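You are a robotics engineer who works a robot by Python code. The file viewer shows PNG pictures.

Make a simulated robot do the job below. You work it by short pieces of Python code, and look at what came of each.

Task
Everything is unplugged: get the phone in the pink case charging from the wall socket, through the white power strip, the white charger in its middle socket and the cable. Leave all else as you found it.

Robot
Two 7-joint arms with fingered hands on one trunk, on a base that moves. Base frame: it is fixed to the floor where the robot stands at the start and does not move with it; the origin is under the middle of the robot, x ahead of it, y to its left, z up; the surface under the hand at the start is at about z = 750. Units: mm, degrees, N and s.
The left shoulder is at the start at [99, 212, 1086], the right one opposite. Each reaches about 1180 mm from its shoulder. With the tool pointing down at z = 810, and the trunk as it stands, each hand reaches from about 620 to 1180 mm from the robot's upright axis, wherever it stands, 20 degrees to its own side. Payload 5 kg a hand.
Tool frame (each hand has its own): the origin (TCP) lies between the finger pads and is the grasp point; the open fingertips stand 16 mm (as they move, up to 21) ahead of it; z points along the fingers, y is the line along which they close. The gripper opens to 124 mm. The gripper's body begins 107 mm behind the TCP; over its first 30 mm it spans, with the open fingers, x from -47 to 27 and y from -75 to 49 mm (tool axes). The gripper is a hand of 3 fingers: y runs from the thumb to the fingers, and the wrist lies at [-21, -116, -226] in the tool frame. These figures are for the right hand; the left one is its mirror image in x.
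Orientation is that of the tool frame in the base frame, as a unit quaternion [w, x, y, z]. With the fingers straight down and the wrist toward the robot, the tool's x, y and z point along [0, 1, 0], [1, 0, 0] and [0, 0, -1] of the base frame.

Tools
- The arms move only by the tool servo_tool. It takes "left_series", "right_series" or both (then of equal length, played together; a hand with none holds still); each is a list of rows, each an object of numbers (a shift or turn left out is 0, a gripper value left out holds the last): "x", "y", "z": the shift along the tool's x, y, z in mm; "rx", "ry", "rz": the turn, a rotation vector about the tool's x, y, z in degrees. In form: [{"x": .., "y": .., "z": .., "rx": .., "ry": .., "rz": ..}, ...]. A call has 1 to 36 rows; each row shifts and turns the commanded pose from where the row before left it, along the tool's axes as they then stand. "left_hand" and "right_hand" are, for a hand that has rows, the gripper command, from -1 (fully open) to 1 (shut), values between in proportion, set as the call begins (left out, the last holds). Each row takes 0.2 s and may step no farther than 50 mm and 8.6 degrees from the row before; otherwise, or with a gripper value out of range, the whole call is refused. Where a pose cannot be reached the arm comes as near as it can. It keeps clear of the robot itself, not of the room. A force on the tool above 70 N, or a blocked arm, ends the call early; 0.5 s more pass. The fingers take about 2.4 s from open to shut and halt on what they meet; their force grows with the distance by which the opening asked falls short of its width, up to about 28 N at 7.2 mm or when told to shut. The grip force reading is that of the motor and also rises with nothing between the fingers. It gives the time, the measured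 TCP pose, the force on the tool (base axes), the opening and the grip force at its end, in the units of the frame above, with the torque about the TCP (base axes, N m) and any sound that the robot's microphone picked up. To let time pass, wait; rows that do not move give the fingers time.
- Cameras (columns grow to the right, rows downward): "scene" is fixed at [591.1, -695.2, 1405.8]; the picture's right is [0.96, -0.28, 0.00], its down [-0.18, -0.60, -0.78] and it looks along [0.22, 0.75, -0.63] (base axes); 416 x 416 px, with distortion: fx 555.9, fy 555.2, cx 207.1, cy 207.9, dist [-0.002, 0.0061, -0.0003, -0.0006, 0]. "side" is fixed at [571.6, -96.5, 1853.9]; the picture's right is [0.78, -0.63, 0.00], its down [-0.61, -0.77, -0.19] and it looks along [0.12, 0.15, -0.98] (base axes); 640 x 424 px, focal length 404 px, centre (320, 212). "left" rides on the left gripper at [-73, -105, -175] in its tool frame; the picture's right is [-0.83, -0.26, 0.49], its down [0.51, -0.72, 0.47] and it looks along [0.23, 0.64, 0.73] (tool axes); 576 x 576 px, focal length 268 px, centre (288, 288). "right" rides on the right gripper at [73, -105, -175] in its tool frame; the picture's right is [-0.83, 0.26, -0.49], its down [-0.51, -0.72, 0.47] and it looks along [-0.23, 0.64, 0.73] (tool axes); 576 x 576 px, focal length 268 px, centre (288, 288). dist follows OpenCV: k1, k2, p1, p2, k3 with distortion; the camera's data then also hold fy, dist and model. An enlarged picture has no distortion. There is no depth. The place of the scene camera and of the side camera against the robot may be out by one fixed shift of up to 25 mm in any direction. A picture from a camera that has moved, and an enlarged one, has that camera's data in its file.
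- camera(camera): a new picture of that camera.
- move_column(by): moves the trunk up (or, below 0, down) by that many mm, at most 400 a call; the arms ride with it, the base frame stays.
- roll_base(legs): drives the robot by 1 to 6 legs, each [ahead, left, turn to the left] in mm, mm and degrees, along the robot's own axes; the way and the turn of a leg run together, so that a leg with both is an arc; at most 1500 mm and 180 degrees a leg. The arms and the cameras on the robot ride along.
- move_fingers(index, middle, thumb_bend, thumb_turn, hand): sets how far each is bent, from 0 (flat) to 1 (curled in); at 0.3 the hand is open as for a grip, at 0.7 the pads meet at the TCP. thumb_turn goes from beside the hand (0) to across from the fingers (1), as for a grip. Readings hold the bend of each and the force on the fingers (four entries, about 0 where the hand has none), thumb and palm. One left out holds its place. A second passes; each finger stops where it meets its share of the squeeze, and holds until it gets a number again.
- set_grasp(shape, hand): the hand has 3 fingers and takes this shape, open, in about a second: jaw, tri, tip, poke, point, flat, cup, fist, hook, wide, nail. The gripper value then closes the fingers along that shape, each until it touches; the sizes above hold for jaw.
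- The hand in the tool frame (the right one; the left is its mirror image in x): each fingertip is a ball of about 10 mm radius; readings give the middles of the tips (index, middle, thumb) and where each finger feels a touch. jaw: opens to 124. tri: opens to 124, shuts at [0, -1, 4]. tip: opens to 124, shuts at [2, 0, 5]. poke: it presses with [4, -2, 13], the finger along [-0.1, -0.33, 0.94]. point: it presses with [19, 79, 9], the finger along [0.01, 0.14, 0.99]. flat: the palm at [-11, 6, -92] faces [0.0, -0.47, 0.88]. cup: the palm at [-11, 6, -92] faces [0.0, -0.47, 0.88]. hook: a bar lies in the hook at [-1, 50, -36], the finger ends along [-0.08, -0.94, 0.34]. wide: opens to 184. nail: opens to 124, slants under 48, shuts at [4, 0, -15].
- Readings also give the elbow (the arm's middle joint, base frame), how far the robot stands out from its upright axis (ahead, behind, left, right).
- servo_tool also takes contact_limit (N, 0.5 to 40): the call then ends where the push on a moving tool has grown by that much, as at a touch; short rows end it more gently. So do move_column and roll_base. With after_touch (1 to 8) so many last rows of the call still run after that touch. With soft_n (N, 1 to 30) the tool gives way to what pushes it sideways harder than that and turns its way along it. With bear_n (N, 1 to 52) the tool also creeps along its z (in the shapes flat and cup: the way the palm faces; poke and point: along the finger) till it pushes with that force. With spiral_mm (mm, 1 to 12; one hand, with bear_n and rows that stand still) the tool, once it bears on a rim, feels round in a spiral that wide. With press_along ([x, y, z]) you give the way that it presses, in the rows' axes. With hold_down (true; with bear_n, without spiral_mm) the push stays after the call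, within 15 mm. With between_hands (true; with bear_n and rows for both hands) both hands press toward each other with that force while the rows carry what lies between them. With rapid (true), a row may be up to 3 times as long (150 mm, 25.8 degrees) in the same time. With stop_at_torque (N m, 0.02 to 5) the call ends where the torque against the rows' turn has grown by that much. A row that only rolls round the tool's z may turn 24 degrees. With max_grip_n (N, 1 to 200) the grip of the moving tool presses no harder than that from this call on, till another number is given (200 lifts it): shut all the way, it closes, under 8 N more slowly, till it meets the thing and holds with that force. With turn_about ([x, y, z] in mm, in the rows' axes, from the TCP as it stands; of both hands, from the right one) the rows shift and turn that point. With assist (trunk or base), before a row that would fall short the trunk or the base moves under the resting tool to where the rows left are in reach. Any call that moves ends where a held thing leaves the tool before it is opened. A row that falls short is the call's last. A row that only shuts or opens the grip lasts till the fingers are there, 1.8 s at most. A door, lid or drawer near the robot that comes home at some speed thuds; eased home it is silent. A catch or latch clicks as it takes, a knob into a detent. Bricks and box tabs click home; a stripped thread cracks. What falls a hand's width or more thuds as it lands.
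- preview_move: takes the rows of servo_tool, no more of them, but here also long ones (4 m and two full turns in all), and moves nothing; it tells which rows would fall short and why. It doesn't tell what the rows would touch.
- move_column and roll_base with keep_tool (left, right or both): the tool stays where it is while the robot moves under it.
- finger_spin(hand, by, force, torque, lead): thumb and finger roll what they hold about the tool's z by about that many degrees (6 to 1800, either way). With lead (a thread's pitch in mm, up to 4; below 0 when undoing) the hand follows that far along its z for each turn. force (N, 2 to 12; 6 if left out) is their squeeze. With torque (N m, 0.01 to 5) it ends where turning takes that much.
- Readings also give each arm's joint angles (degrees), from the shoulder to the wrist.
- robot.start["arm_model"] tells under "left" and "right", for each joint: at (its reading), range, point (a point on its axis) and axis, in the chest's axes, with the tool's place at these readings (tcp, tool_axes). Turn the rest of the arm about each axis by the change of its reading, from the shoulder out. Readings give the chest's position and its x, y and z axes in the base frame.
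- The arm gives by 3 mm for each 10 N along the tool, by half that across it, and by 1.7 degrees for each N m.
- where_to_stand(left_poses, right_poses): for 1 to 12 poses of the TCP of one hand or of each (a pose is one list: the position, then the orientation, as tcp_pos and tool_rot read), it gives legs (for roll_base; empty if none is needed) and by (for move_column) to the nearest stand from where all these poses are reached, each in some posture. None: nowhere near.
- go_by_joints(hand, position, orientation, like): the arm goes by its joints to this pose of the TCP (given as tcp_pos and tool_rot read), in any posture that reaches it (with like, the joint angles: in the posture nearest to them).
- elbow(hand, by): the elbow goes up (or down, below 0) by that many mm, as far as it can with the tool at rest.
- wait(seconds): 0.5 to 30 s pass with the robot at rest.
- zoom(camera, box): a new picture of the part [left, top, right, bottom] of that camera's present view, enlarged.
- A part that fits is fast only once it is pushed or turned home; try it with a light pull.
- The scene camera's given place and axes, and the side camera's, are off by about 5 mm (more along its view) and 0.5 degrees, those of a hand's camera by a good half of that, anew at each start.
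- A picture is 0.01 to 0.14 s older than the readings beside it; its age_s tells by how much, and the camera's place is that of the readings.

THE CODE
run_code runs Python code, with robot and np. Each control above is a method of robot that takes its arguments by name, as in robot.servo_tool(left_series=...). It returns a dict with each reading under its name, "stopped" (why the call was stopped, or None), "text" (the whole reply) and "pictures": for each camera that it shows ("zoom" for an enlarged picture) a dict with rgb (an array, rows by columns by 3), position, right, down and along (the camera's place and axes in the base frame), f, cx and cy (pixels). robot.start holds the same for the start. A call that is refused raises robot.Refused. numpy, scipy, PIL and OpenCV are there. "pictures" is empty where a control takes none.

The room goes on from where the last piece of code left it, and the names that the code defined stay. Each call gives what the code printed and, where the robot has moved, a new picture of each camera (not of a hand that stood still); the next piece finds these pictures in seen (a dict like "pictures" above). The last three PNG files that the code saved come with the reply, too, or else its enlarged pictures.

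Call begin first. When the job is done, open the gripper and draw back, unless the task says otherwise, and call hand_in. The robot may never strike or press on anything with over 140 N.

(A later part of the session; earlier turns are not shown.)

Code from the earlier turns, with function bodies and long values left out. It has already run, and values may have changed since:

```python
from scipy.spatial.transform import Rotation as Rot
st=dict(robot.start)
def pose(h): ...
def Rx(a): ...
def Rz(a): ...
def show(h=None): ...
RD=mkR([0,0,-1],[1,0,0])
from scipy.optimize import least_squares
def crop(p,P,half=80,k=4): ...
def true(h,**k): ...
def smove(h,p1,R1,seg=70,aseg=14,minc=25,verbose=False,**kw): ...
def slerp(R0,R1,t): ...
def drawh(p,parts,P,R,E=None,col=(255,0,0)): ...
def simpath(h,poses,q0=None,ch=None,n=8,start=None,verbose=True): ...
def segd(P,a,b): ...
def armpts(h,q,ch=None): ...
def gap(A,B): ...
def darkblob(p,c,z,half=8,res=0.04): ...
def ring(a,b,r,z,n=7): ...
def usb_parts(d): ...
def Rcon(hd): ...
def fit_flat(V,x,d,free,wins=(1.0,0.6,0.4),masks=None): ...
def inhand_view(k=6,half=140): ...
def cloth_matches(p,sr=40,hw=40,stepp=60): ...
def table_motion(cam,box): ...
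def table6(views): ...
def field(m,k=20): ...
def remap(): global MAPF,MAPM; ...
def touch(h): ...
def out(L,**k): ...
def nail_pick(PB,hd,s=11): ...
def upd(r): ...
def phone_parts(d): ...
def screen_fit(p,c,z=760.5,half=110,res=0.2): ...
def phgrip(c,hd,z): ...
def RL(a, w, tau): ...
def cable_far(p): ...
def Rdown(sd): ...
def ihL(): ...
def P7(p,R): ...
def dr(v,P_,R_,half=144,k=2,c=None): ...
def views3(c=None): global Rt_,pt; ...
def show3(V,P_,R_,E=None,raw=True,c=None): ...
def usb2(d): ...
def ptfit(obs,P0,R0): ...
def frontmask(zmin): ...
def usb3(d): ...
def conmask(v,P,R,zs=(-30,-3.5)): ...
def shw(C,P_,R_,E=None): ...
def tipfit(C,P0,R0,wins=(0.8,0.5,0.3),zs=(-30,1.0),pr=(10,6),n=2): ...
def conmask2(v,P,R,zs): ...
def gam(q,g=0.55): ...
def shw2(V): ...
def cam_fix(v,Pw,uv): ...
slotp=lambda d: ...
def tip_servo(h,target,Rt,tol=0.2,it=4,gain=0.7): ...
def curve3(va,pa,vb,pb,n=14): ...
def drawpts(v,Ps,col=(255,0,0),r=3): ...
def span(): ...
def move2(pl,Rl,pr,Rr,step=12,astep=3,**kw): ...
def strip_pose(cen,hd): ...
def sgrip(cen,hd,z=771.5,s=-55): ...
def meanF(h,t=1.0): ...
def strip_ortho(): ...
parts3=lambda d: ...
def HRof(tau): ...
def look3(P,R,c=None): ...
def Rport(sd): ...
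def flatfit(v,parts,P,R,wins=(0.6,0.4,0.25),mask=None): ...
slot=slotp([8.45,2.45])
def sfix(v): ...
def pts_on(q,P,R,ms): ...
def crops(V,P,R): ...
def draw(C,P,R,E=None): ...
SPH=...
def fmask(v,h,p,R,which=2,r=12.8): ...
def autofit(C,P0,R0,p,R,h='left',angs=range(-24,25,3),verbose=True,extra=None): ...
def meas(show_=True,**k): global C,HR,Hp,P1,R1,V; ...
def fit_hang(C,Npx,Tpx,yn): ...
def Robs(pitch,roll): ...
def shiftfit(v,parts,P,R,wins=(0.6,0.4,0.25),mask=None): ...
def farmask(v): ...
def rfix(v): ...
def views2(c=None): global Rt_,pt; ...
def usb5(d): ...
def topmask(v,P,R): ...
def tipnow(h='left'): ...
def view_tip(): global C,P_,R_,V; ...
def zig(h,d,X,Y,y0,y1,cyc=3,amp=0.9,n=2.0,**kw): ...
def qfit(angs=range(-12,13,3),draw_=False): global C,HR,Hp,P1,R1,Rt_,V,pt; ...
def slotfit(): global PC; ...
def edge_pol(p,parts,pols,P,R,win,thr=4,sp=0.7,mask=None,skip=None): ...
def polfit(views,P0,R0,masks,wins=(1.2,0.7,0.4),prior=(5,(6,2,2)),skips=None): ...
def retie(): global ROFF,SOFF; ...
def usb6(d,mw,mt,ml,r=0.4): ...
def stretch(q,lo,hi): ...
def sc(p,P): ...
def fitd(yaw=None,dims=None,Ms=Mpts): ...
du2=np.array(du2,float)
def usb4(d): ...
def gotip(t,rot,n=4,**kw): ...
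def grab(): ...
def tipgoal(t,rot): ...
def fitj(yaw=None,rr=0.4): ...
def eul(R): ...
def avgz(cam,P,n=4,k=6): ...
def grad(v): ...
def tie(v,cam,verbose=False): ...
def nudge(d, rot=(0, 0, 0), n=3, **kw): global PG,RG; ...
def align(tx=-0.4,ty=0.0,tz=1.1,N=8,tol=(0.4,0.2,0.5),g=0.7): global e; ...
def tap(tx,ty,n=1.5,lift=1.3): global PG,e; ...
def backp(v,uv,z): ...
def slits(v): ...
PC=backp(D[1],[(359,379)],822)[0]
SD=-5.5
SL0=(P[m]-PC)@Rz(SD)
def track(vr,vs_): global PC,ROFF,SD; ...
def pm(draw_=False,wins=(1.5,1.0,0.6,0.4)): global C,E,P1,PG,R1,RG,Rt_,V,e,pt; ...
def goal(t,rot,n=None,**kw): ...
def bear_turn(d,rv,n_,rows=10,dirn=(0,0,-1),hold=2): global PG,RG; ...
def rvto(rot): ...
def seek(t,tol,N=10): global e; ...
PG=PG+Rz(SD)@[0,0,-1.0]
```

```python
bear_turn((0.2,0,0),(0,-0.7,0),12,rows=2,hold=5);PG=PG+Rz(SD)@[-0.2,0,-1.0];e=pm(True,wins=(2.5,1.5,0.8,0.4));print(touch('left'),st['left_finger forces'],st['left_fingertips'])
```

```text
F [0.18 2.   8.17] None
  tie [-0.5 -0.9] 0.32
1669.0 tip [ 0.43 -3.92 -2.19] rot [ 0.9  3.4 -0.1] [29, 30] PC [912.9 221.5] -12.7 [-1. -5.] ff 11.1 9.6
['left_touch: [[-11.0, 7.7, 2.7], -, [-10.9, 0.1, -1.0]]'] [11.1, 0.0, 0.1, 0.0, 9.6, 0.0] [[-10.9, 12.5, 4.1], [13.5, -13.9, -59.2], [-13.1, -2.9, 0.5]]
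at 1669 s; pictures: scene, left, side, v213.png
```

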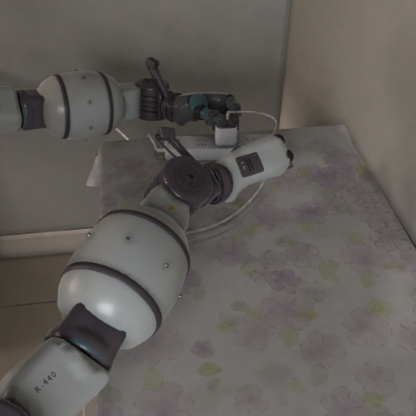

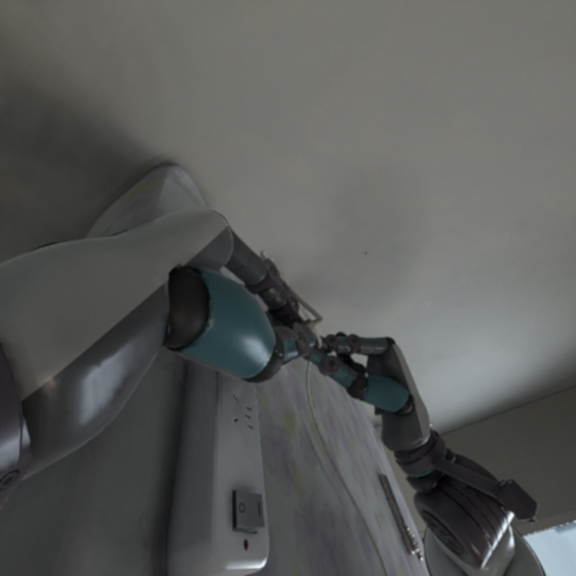

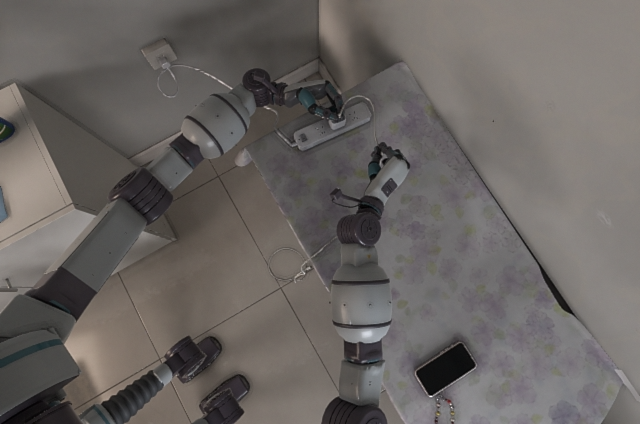

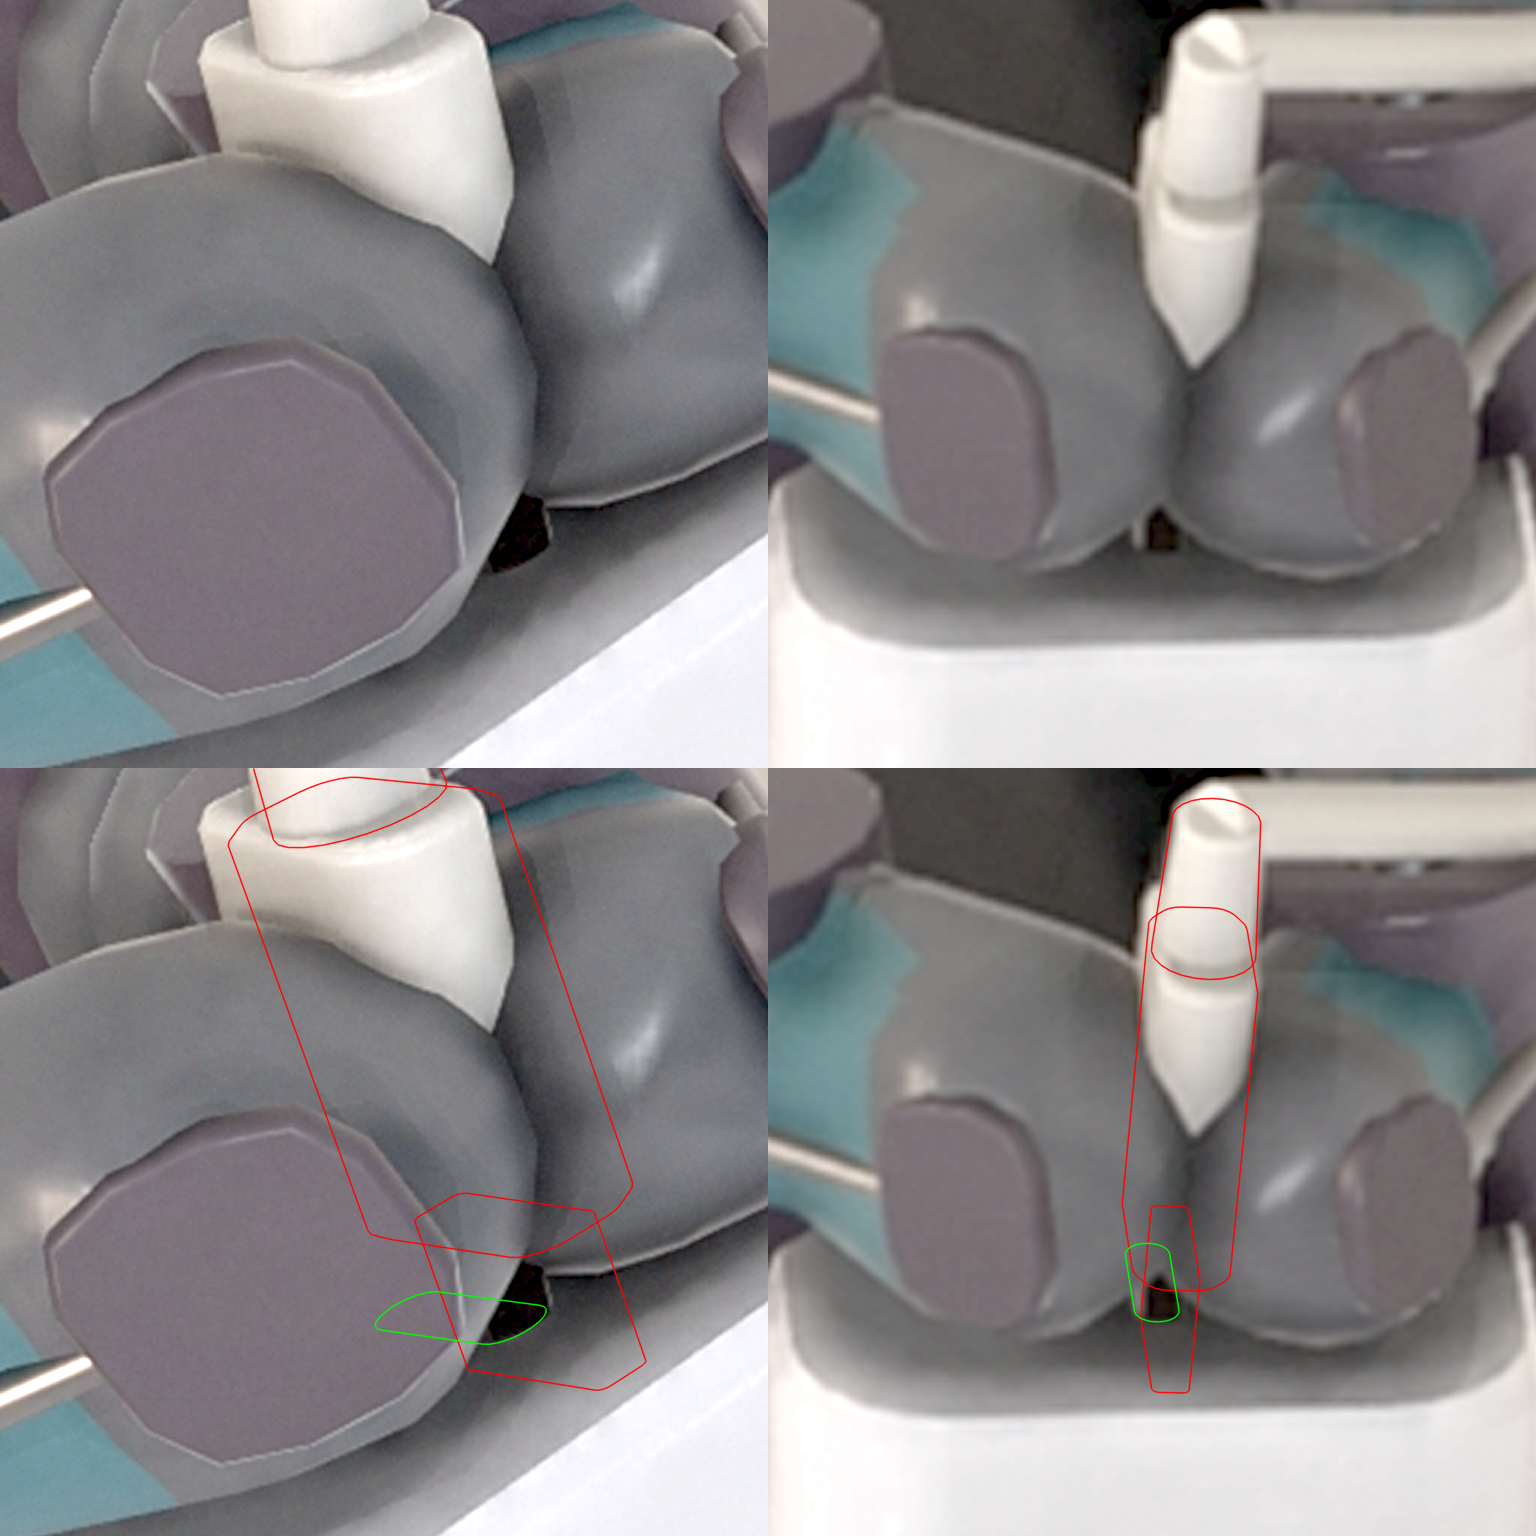

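```python
r=upd(robot.move_fingers(index=0.63,thumb_bend=0.63,hand='left'));show('left');print(touch('left'),st['left_fingertips'],st['left_bend'])
c=PC+[0,0,10]
out([gam(avgz('right',c,1,k=5),0.7),gam(avgz('scene',c,3),0.7),gam(avgz('left',c,1,k=4),0.7),gam(avgz('side',c,3),0.7)],ncol=2)
```

```text
left p [904.8 219.8 816.3] z [-0.07 -0.99  0.1 ] y [ 1.   -0.07 -0.01] F [-2.1, -0.6, 6.8] M [0.07, -0.19, 0.01] w 30.2 g 3.1 
   j [76.4, 31.2, -22.9, 40.8, 136.4, -68.2, -7.0] el [385.0, 351.1, 872.0] ff [5.6, 0.0, 0.0, 0.0, 0.0, 0.0]
['left_touch: [[-6.0, 32.1, -11.3], -, -]'] [[-12.5, 22.6, 4.6], [13.5, -13.9, -59.2], [-11.0, -21.9, 3.0]] [0.62, 0.95, 0.63, 0.97]
at 1670 s; pictures: scene, left, side, v214.png
```

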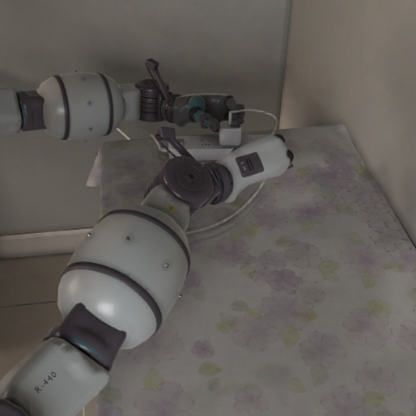

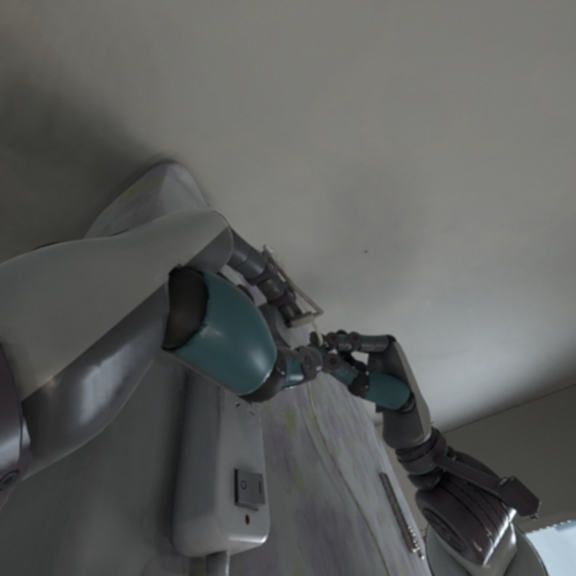

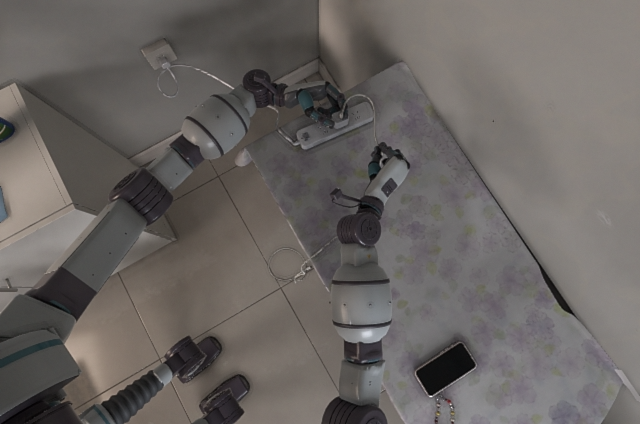

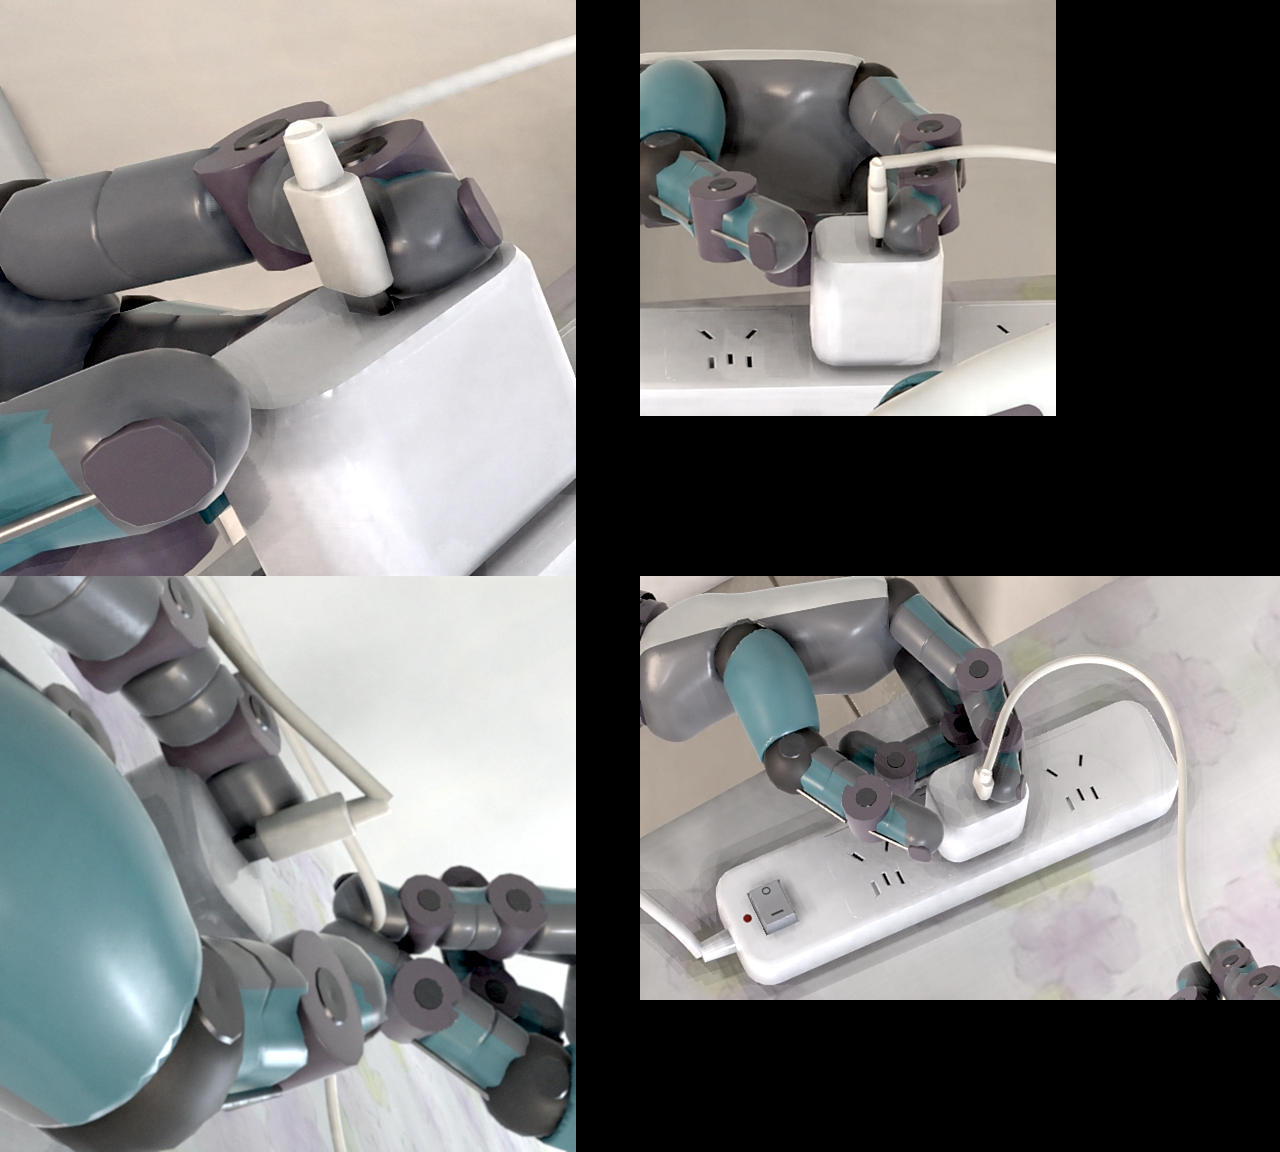

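```python
R=pose('left')[1];t=R.T@np.array([0.8,0.5,9.])/3
r=upd(robot.servo_tool(left_series=[dict(x=float(t[0]),y=float(t[1]),z=float(t[2]))]*3));show('left');print(touch('left'))
r=upd(robot.move_fingers(index=0.57,hand='left'));print(touch('left'),st['left_fingertips'])
PC=PC+Rz(SD)@[9,0,0]
c=PC+[0,0,10]
vr=avgz('right',c,1,k=5);vs_=avgz('scene',PC,3);vl=avgz('left',c,1,k=5);vd=avgz('side',c,3)
out([gam(vr,0.7),gam(vs_,0.7),gam(vl,0.7),gam(vd,0.7)],ncol=2);out([strip_ortho()])
```

```text
left p [906.9 220.5 824.6] z [-0.07 -0.99  0.1 ] y [ 1.   -0.07 -0.02] F [-0.4, 0.2, -0.4] M [-0.02, -0.01, -0.01] w 34.7 g 0.1 
   j [76.4, 31.6, -22.8, 41.8, 136.0, -67.7, -6.0] el [380.5, 352.1, 871.9] ff [0.0, 0.0, 0.1, 0.0, 0.1, 0.0]
[]
[] [[-7.4, 30.6, 5.0], [13.5, -13.9, -59.2], [-8.5, -23.7, 3.5]]
at 1672 s; pictures: scene, left, side, v215.png, v216.png
```

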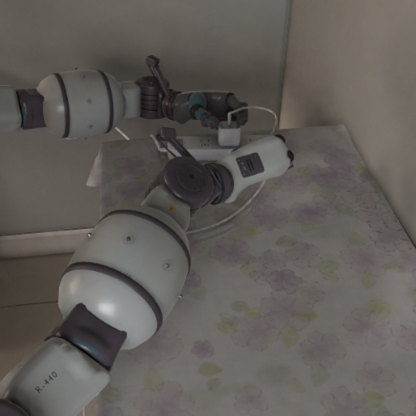

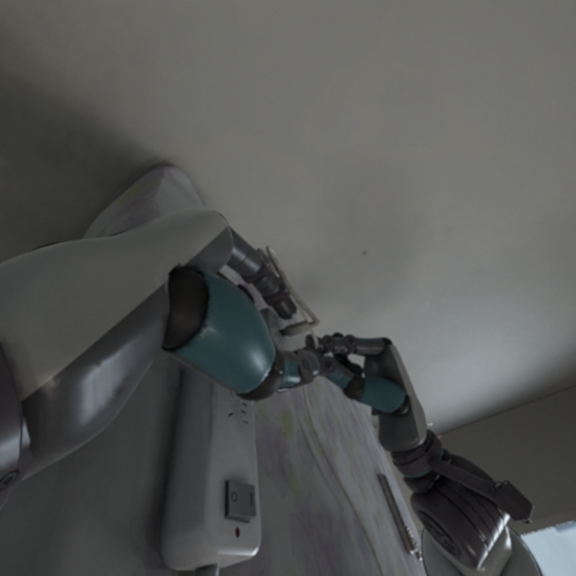

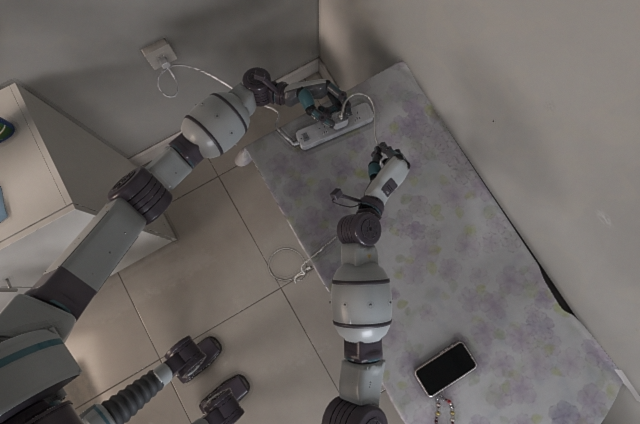

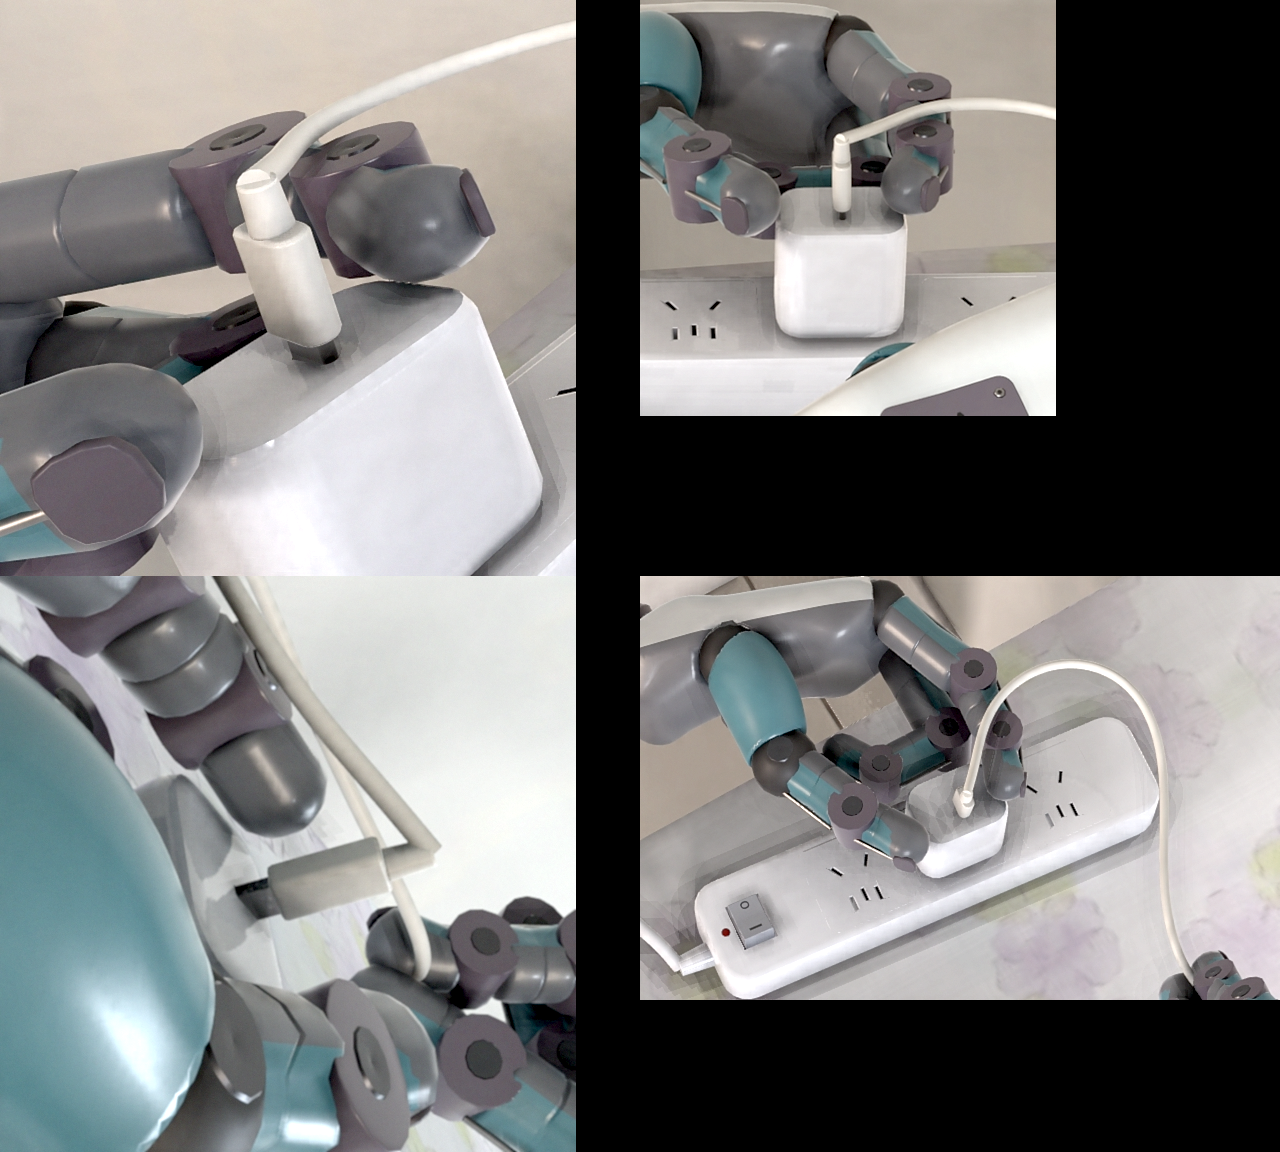

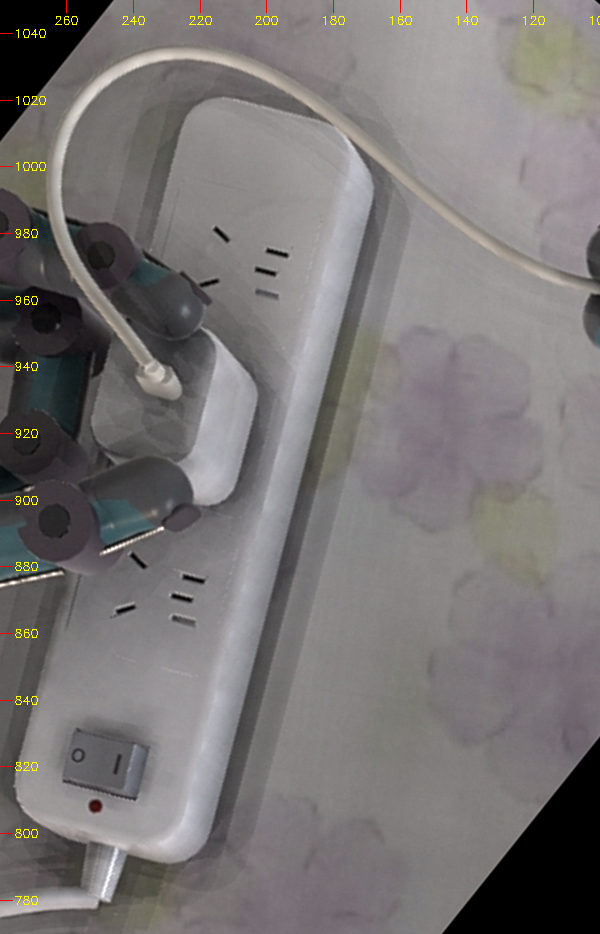

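```python
PC=np.array([918.5,218,822.]);SD=-14.3
P,w=slits(vs_);x=np.zeros(3)
for lim in(6,3,1.5):
    Q=SL0@Rz(SD+x[2]).T+PC+[x[0],x[1],0];d=np.linalg.norm(Q[:,None,:2]-P[None,:,:2],axis=2);j=d.argmin(1);ok=d.min(1)<lim
    s=least_squares(lambda x:((SL0[ok]@Rz(SD+x[2]).T+PC+[x[0],x[1],0]-P[j[ok]])[:,:2]*[1,.6]).ravel(),x);x=s.x
PC=PC+[x[0],x[1],0];SD+=x[2];print(PC,SD,ok,s.fun.round(1))
RG=Rz(SD)@Rx(9)@Rport(0);PG=PC+[0,0,-1.7]-6.9*RG[:,2]
c=PC+[0,0,15]
vr=avgz('right',c,2);vs_=avgz('scene',c,5);vl=avgz('left',c,2)
ROFF=np.array([-1.,-5]);C3=[gam(crop(rfix(vr),c,190,2),0.7),gam(crop(vs_,c,63,6),0.7),gam(crop(vl,c,190,2),0.7)]
out(C3+[drawh(drawh(q,usb5(du2),PG,RG),slot,PC,Rport(SD),col=(0,255,0)) for q in C3[:1]],ncol=2)
out([drawh(drawh(q,usb5(du2),PG,RG),slot,PC,Rport(SD),col=(0,255,0)) for q in C3[1:]],ncol=2)
```

```text
[918.7  217.83 822.  ] -13.4942810752863 [ True  True  True  True  True  True  True] [-0.9 -0.3  0.2  0.5  0.1 -0.1  0.  -0.2  0.2 -0.1  0.2 -0.1  0.3  0.2]
at 1672 s; pictures: v217.png, v218.png
```

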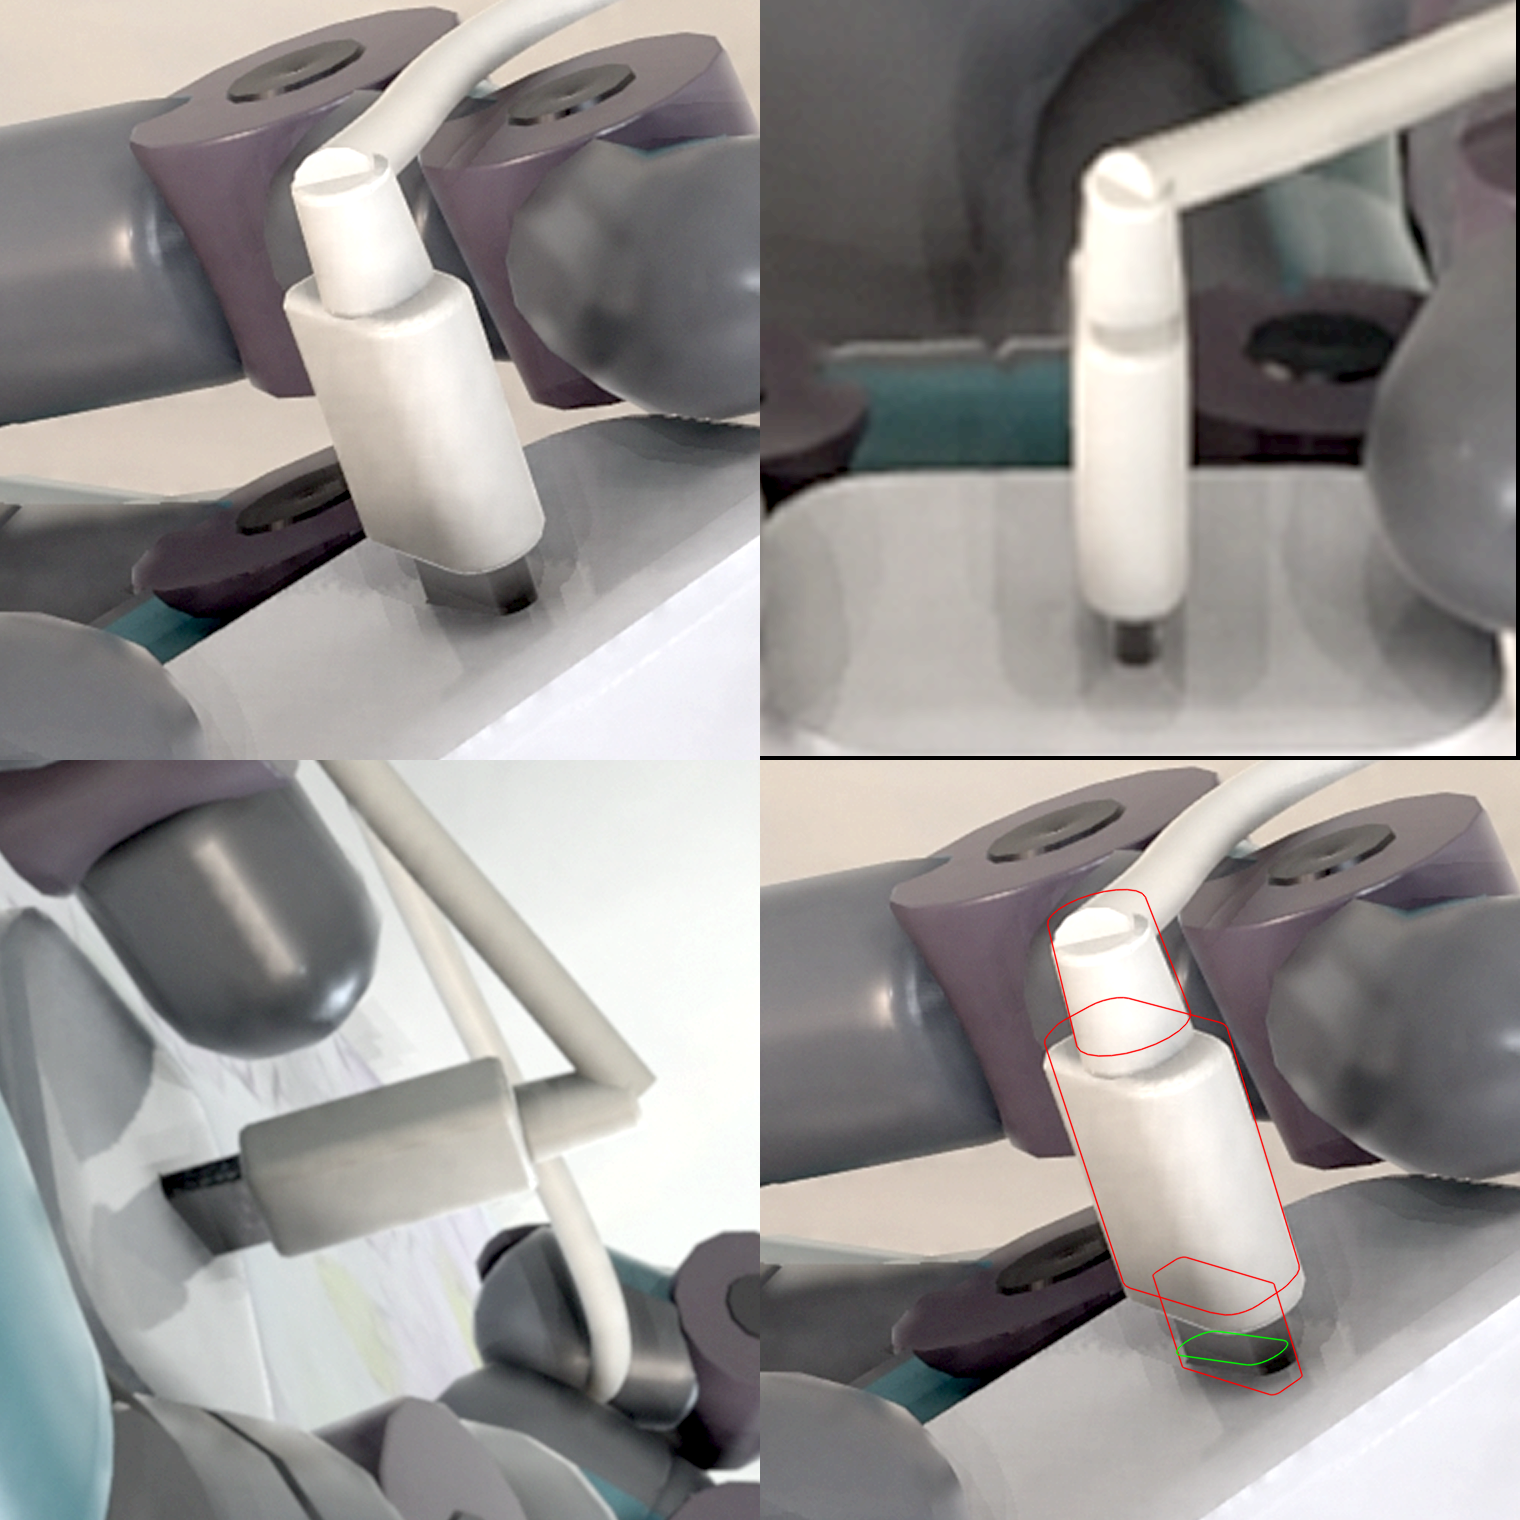

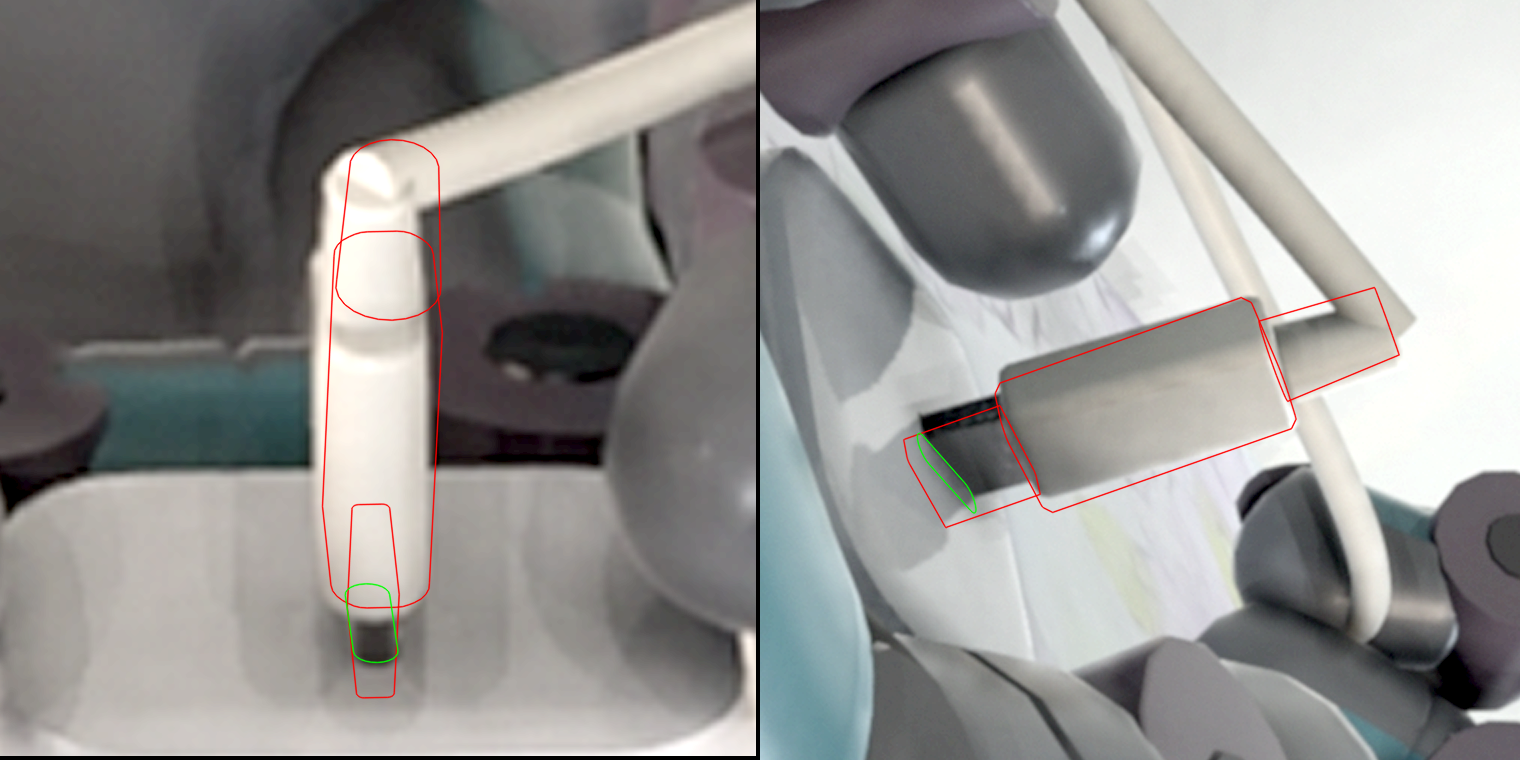

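```python
p,R=pose('left');smove('left',p+[5,75,0],R,step=6);show('left')
fd=np.array([0.1,-0.33,0.94]);fd/=np.linalg.norm(fd);PK=np.array([-4,-2,13.])
def Rpoke(hd,fd=fd):
    R=Rz(hd)@RD;a=R@fd;b=np.array([0,0,-1.]);ax=np.cross(a,b);return Rot.from_rotvec(ax/np.linalg.norm(ax)*np.arccos(a@b)).as_matrix()@R
p,R=pose('left')
for hd in(0,-25,-50,-75):
    Rp=Rpoke(hd);print(hd,Rp[:,2].round(2));simpath('left',[(p+[0,10,70],slerp(R,Rp,0.3)),(np.array([918,260,915.]),Rp),(np.array([918,218,850.])-Rp@PK,Rp)],n=10)
```

```text
left p [913.7 294.6 824. ] z [-0.07 -0.99  0.1 ] y [ 1.   -0.07 -0.02] F [-0.8, -0.2, 0.0] M [0.0, -0.03, 0.04] w 39.1 g 0.1 
   j [87.5, 30.0, -22.4, 18.2, 133.6, -81.4, -12.7] el [437.5, 341.2, 931.6] ff [0.0, 0.1, 0.0, 0.0, 0.0, 0.1]
0 [ 0.33 -0.1  -0.94]
[914. 305. 894.] [ 81.  45. -28.  55. 121. -59.  -2.] {'cab': 135, 'items': 132, 'table': 97, 'wallL': 239} [355. 437. 936.]
[918. 260. 915.] [ 92.  55. -54.  92.  46. -50.  40.] {'cab': 131, 'items': 89, 'table': 198, 'wallL': 263} [ 340.  489. 1015.]
[916. 223. 862.] [ 89.  52. -55.  93.  39. -49.  45.] {'cab': 162, 'items': 103, 'table': 200, 'wallL': 324} [345. 475. 988.]
-25 [ 0.26 -0.23 -0.94]
[914. 305. 894.] [ 85.  40. -27.  44. 124. -70. -13.] {'cab': 173, 'items': 165, 'table': 97, 'wallL': 230} [389. 411. 945.]
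[918. 260. 915.] [ 90.  52. -45.  81.  81. -48.  -9.] {'cab': 159, 'items': 110, 'table': 188, 'wallL': 240} [347. 477. 999.]
[918. 224. 862.] [ 86.  50. -47.  82.  76. -44.  -6.] {'cab': 155, 'items': 110, 'table': 199, 'wallL': 335} [349. 465. 975.]
-50 [ 0.14 -0.32 -0.94]
[914. 305. 894.] [ 93.  35. -28.  27. 125. -82. -24.] {'cab': 236, 'items': 208, 'table': 97, 'wallL': 215} [438. 375. 978.]
[918. 260. 915.] [ 93.  44. -39.  63. 101. -68. -47.] {'cab': 207, 'items': 162, 'table': 184, 'wallL': 220} [398. 431. 996.]
[921. 223. 862.] [ 90.  42. -40.  64. 100. -63. -47.] {'cab': 191, 'items': 163, 'table': 195, 'wallL': 331} [397. 418. 970.]
-75 [-0.01 -0.34 -0.94]
  fail at 0.1 toward [913.7 304.6 894. ] [ 87.5  30.  -22.4  18.2 133.6 -81.4 -12.7]
at 1676 s; pictures: scene, left, side
```

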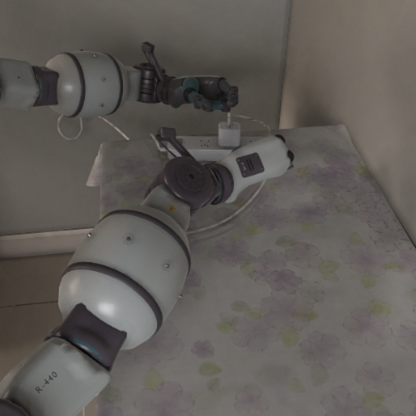

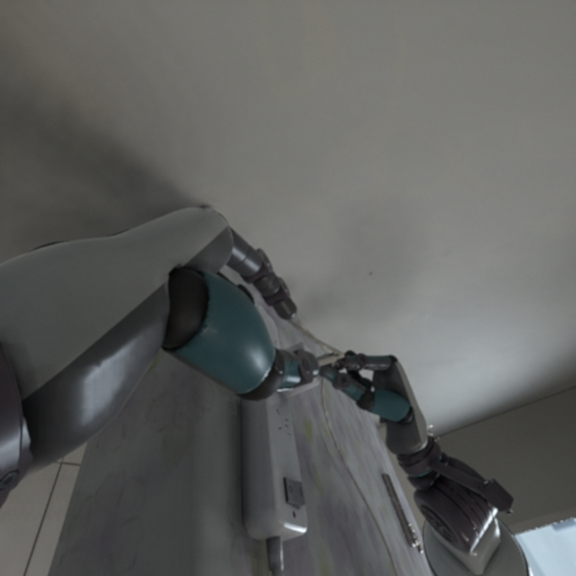

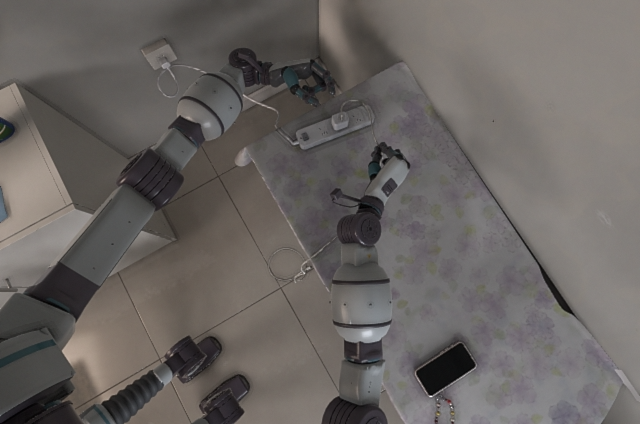

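```python
Rp=Rpoke(-14);p,R=pose('left')
smove('left',p+[0,5,75],slerp(R,Rp,0.3),step=12,astep=4)
upd(robot.set_grasp(shape='poke',hand='left'))
smove('left',np.array([918,255,925.]),Rp,step=12,astep=4)
smove('left',np.array([918,213,880.])-Rp@PK,Rp,step=8);show('left');print(st['left_fingertips'],st['left_bend'])
c=PC+[0,0,35]
out([gam(avgz('right',c,1,k=3),0.7),gam(avgz('scene',c,3,k=5),0.7),gam(avgz('left',c,1,k=3),0.7),gam(avgz('side',c,3),0.7)],ncol=2)
```

```text
left p [917.7 220.4 893. ] z [ 0.29 -0.18 -0.94] y [ 0.92 -0.21  0.33] F [0.9, 0.3, -0.6] M [-0.01, -0.02, 0.0] w 0.0 g 0.2 
   j [89.9, 52.6, -51.3, 88.9, 59.8, -44.6, 19.0] el [346.3, 477.1, 999.9] ff [0.1, 0.0, 0.1, 0.0, 0.0, 0.0]
[[-4.0, 1.5, 4.2], [12.9, -3.9, -57.7], [-8.9, -4.1, -50.0]] [0.71, 0.93, 1.0, 1.0]
at 1688 s; pictures: scene, left, side, v219.png
```

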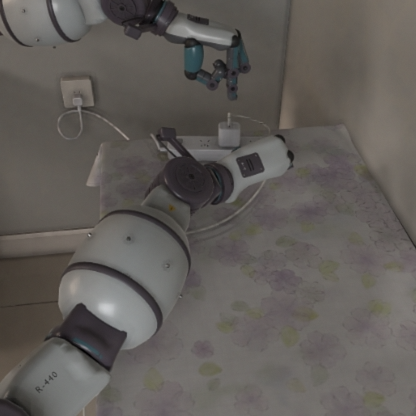

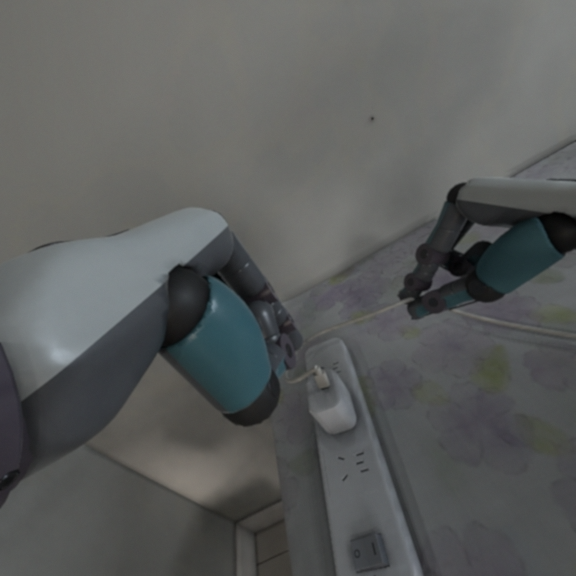

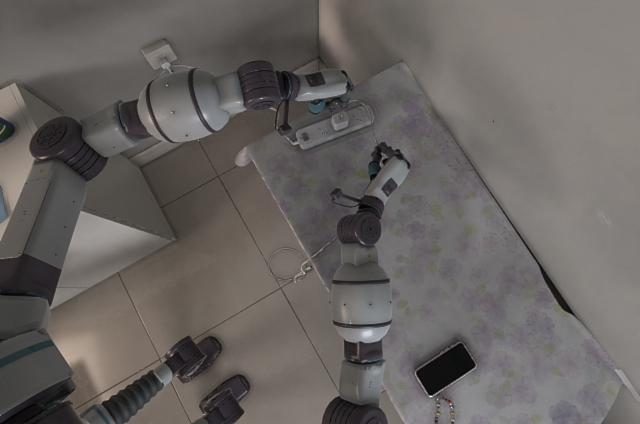

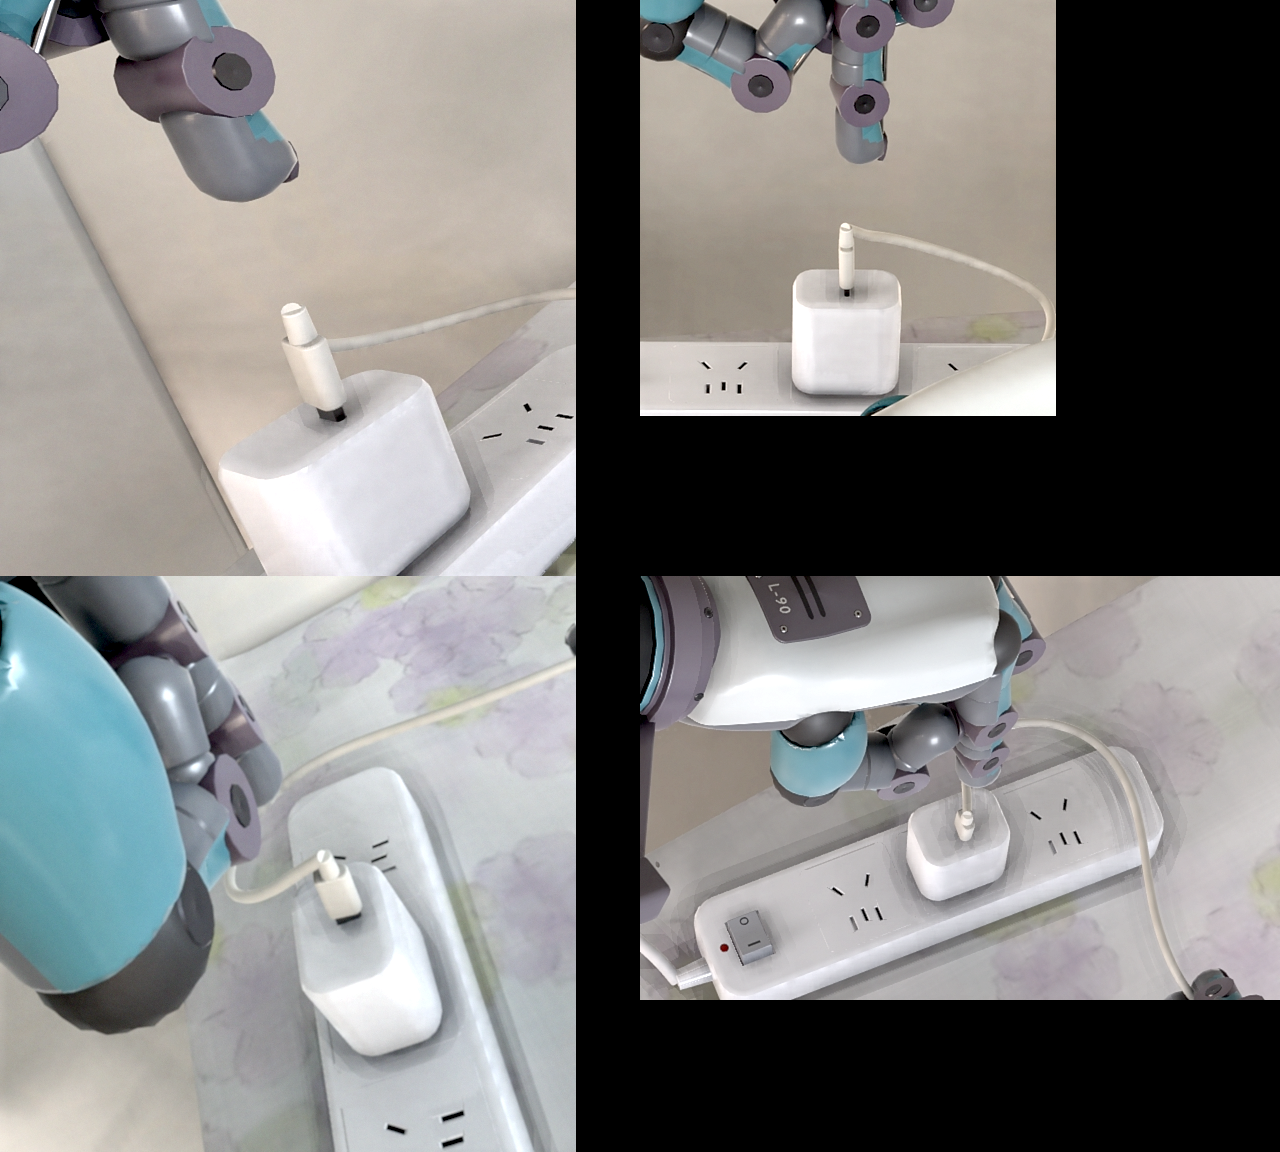

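```python
def wnudge(h,d,n=3,**kw):
    R=pose(h)[1];t=R.T@np.array(d,float)/n
    r=upd(robot.servo_tool(**{h+'_series':[dict(x=float(t[0]),y=float(t[1]),z=float(t[2]))]*n},**kw))
    if r['stopped']: print('STOPPED',r['stopped'])
    return r
wnudge('left',(-4.5,0,-17),n=5)
ptL,RtL=true('left');print(ptL,pose('left')[0]);FT=ptL+RtL@np.array(st['left_fingertips'][0]);print('finger',FT)
TOP=PC+np.array([-2.8,-4.8,30.5])
def views4(c):
    return [gam(crop(rfix(avgz('right',c,1)),c,190,2),0.7),gam(crop(avgz('scene',c,4),c,63,6),0.7),gam(crop(avgz('left',c,1),c,190,2),0.7),gam(crop(avgz('side',c,3),c,48,8),0.7)]
C4=views4(TOP+[0,0,2])
def drawsph(q,P,r,col=(0,255,255)): return drawh(q,[SPH*r],P,np.eye(3),col=col)
out([drawsph(drawsph(q,FT,9.5),TOP,2.2,(255,0,0)) for q in C4],ncol=2)
```

```text
locate left 26 med 0.056 corr [-0.83 -0.2   0.63  0.14  0.18  0.04]
[912.9  218.49 874.77] [912.8 219.  874.4]
finger [914.48 213.59 871.7 ]
at 1690 s; pictures: scene, left, side, v220.png
```

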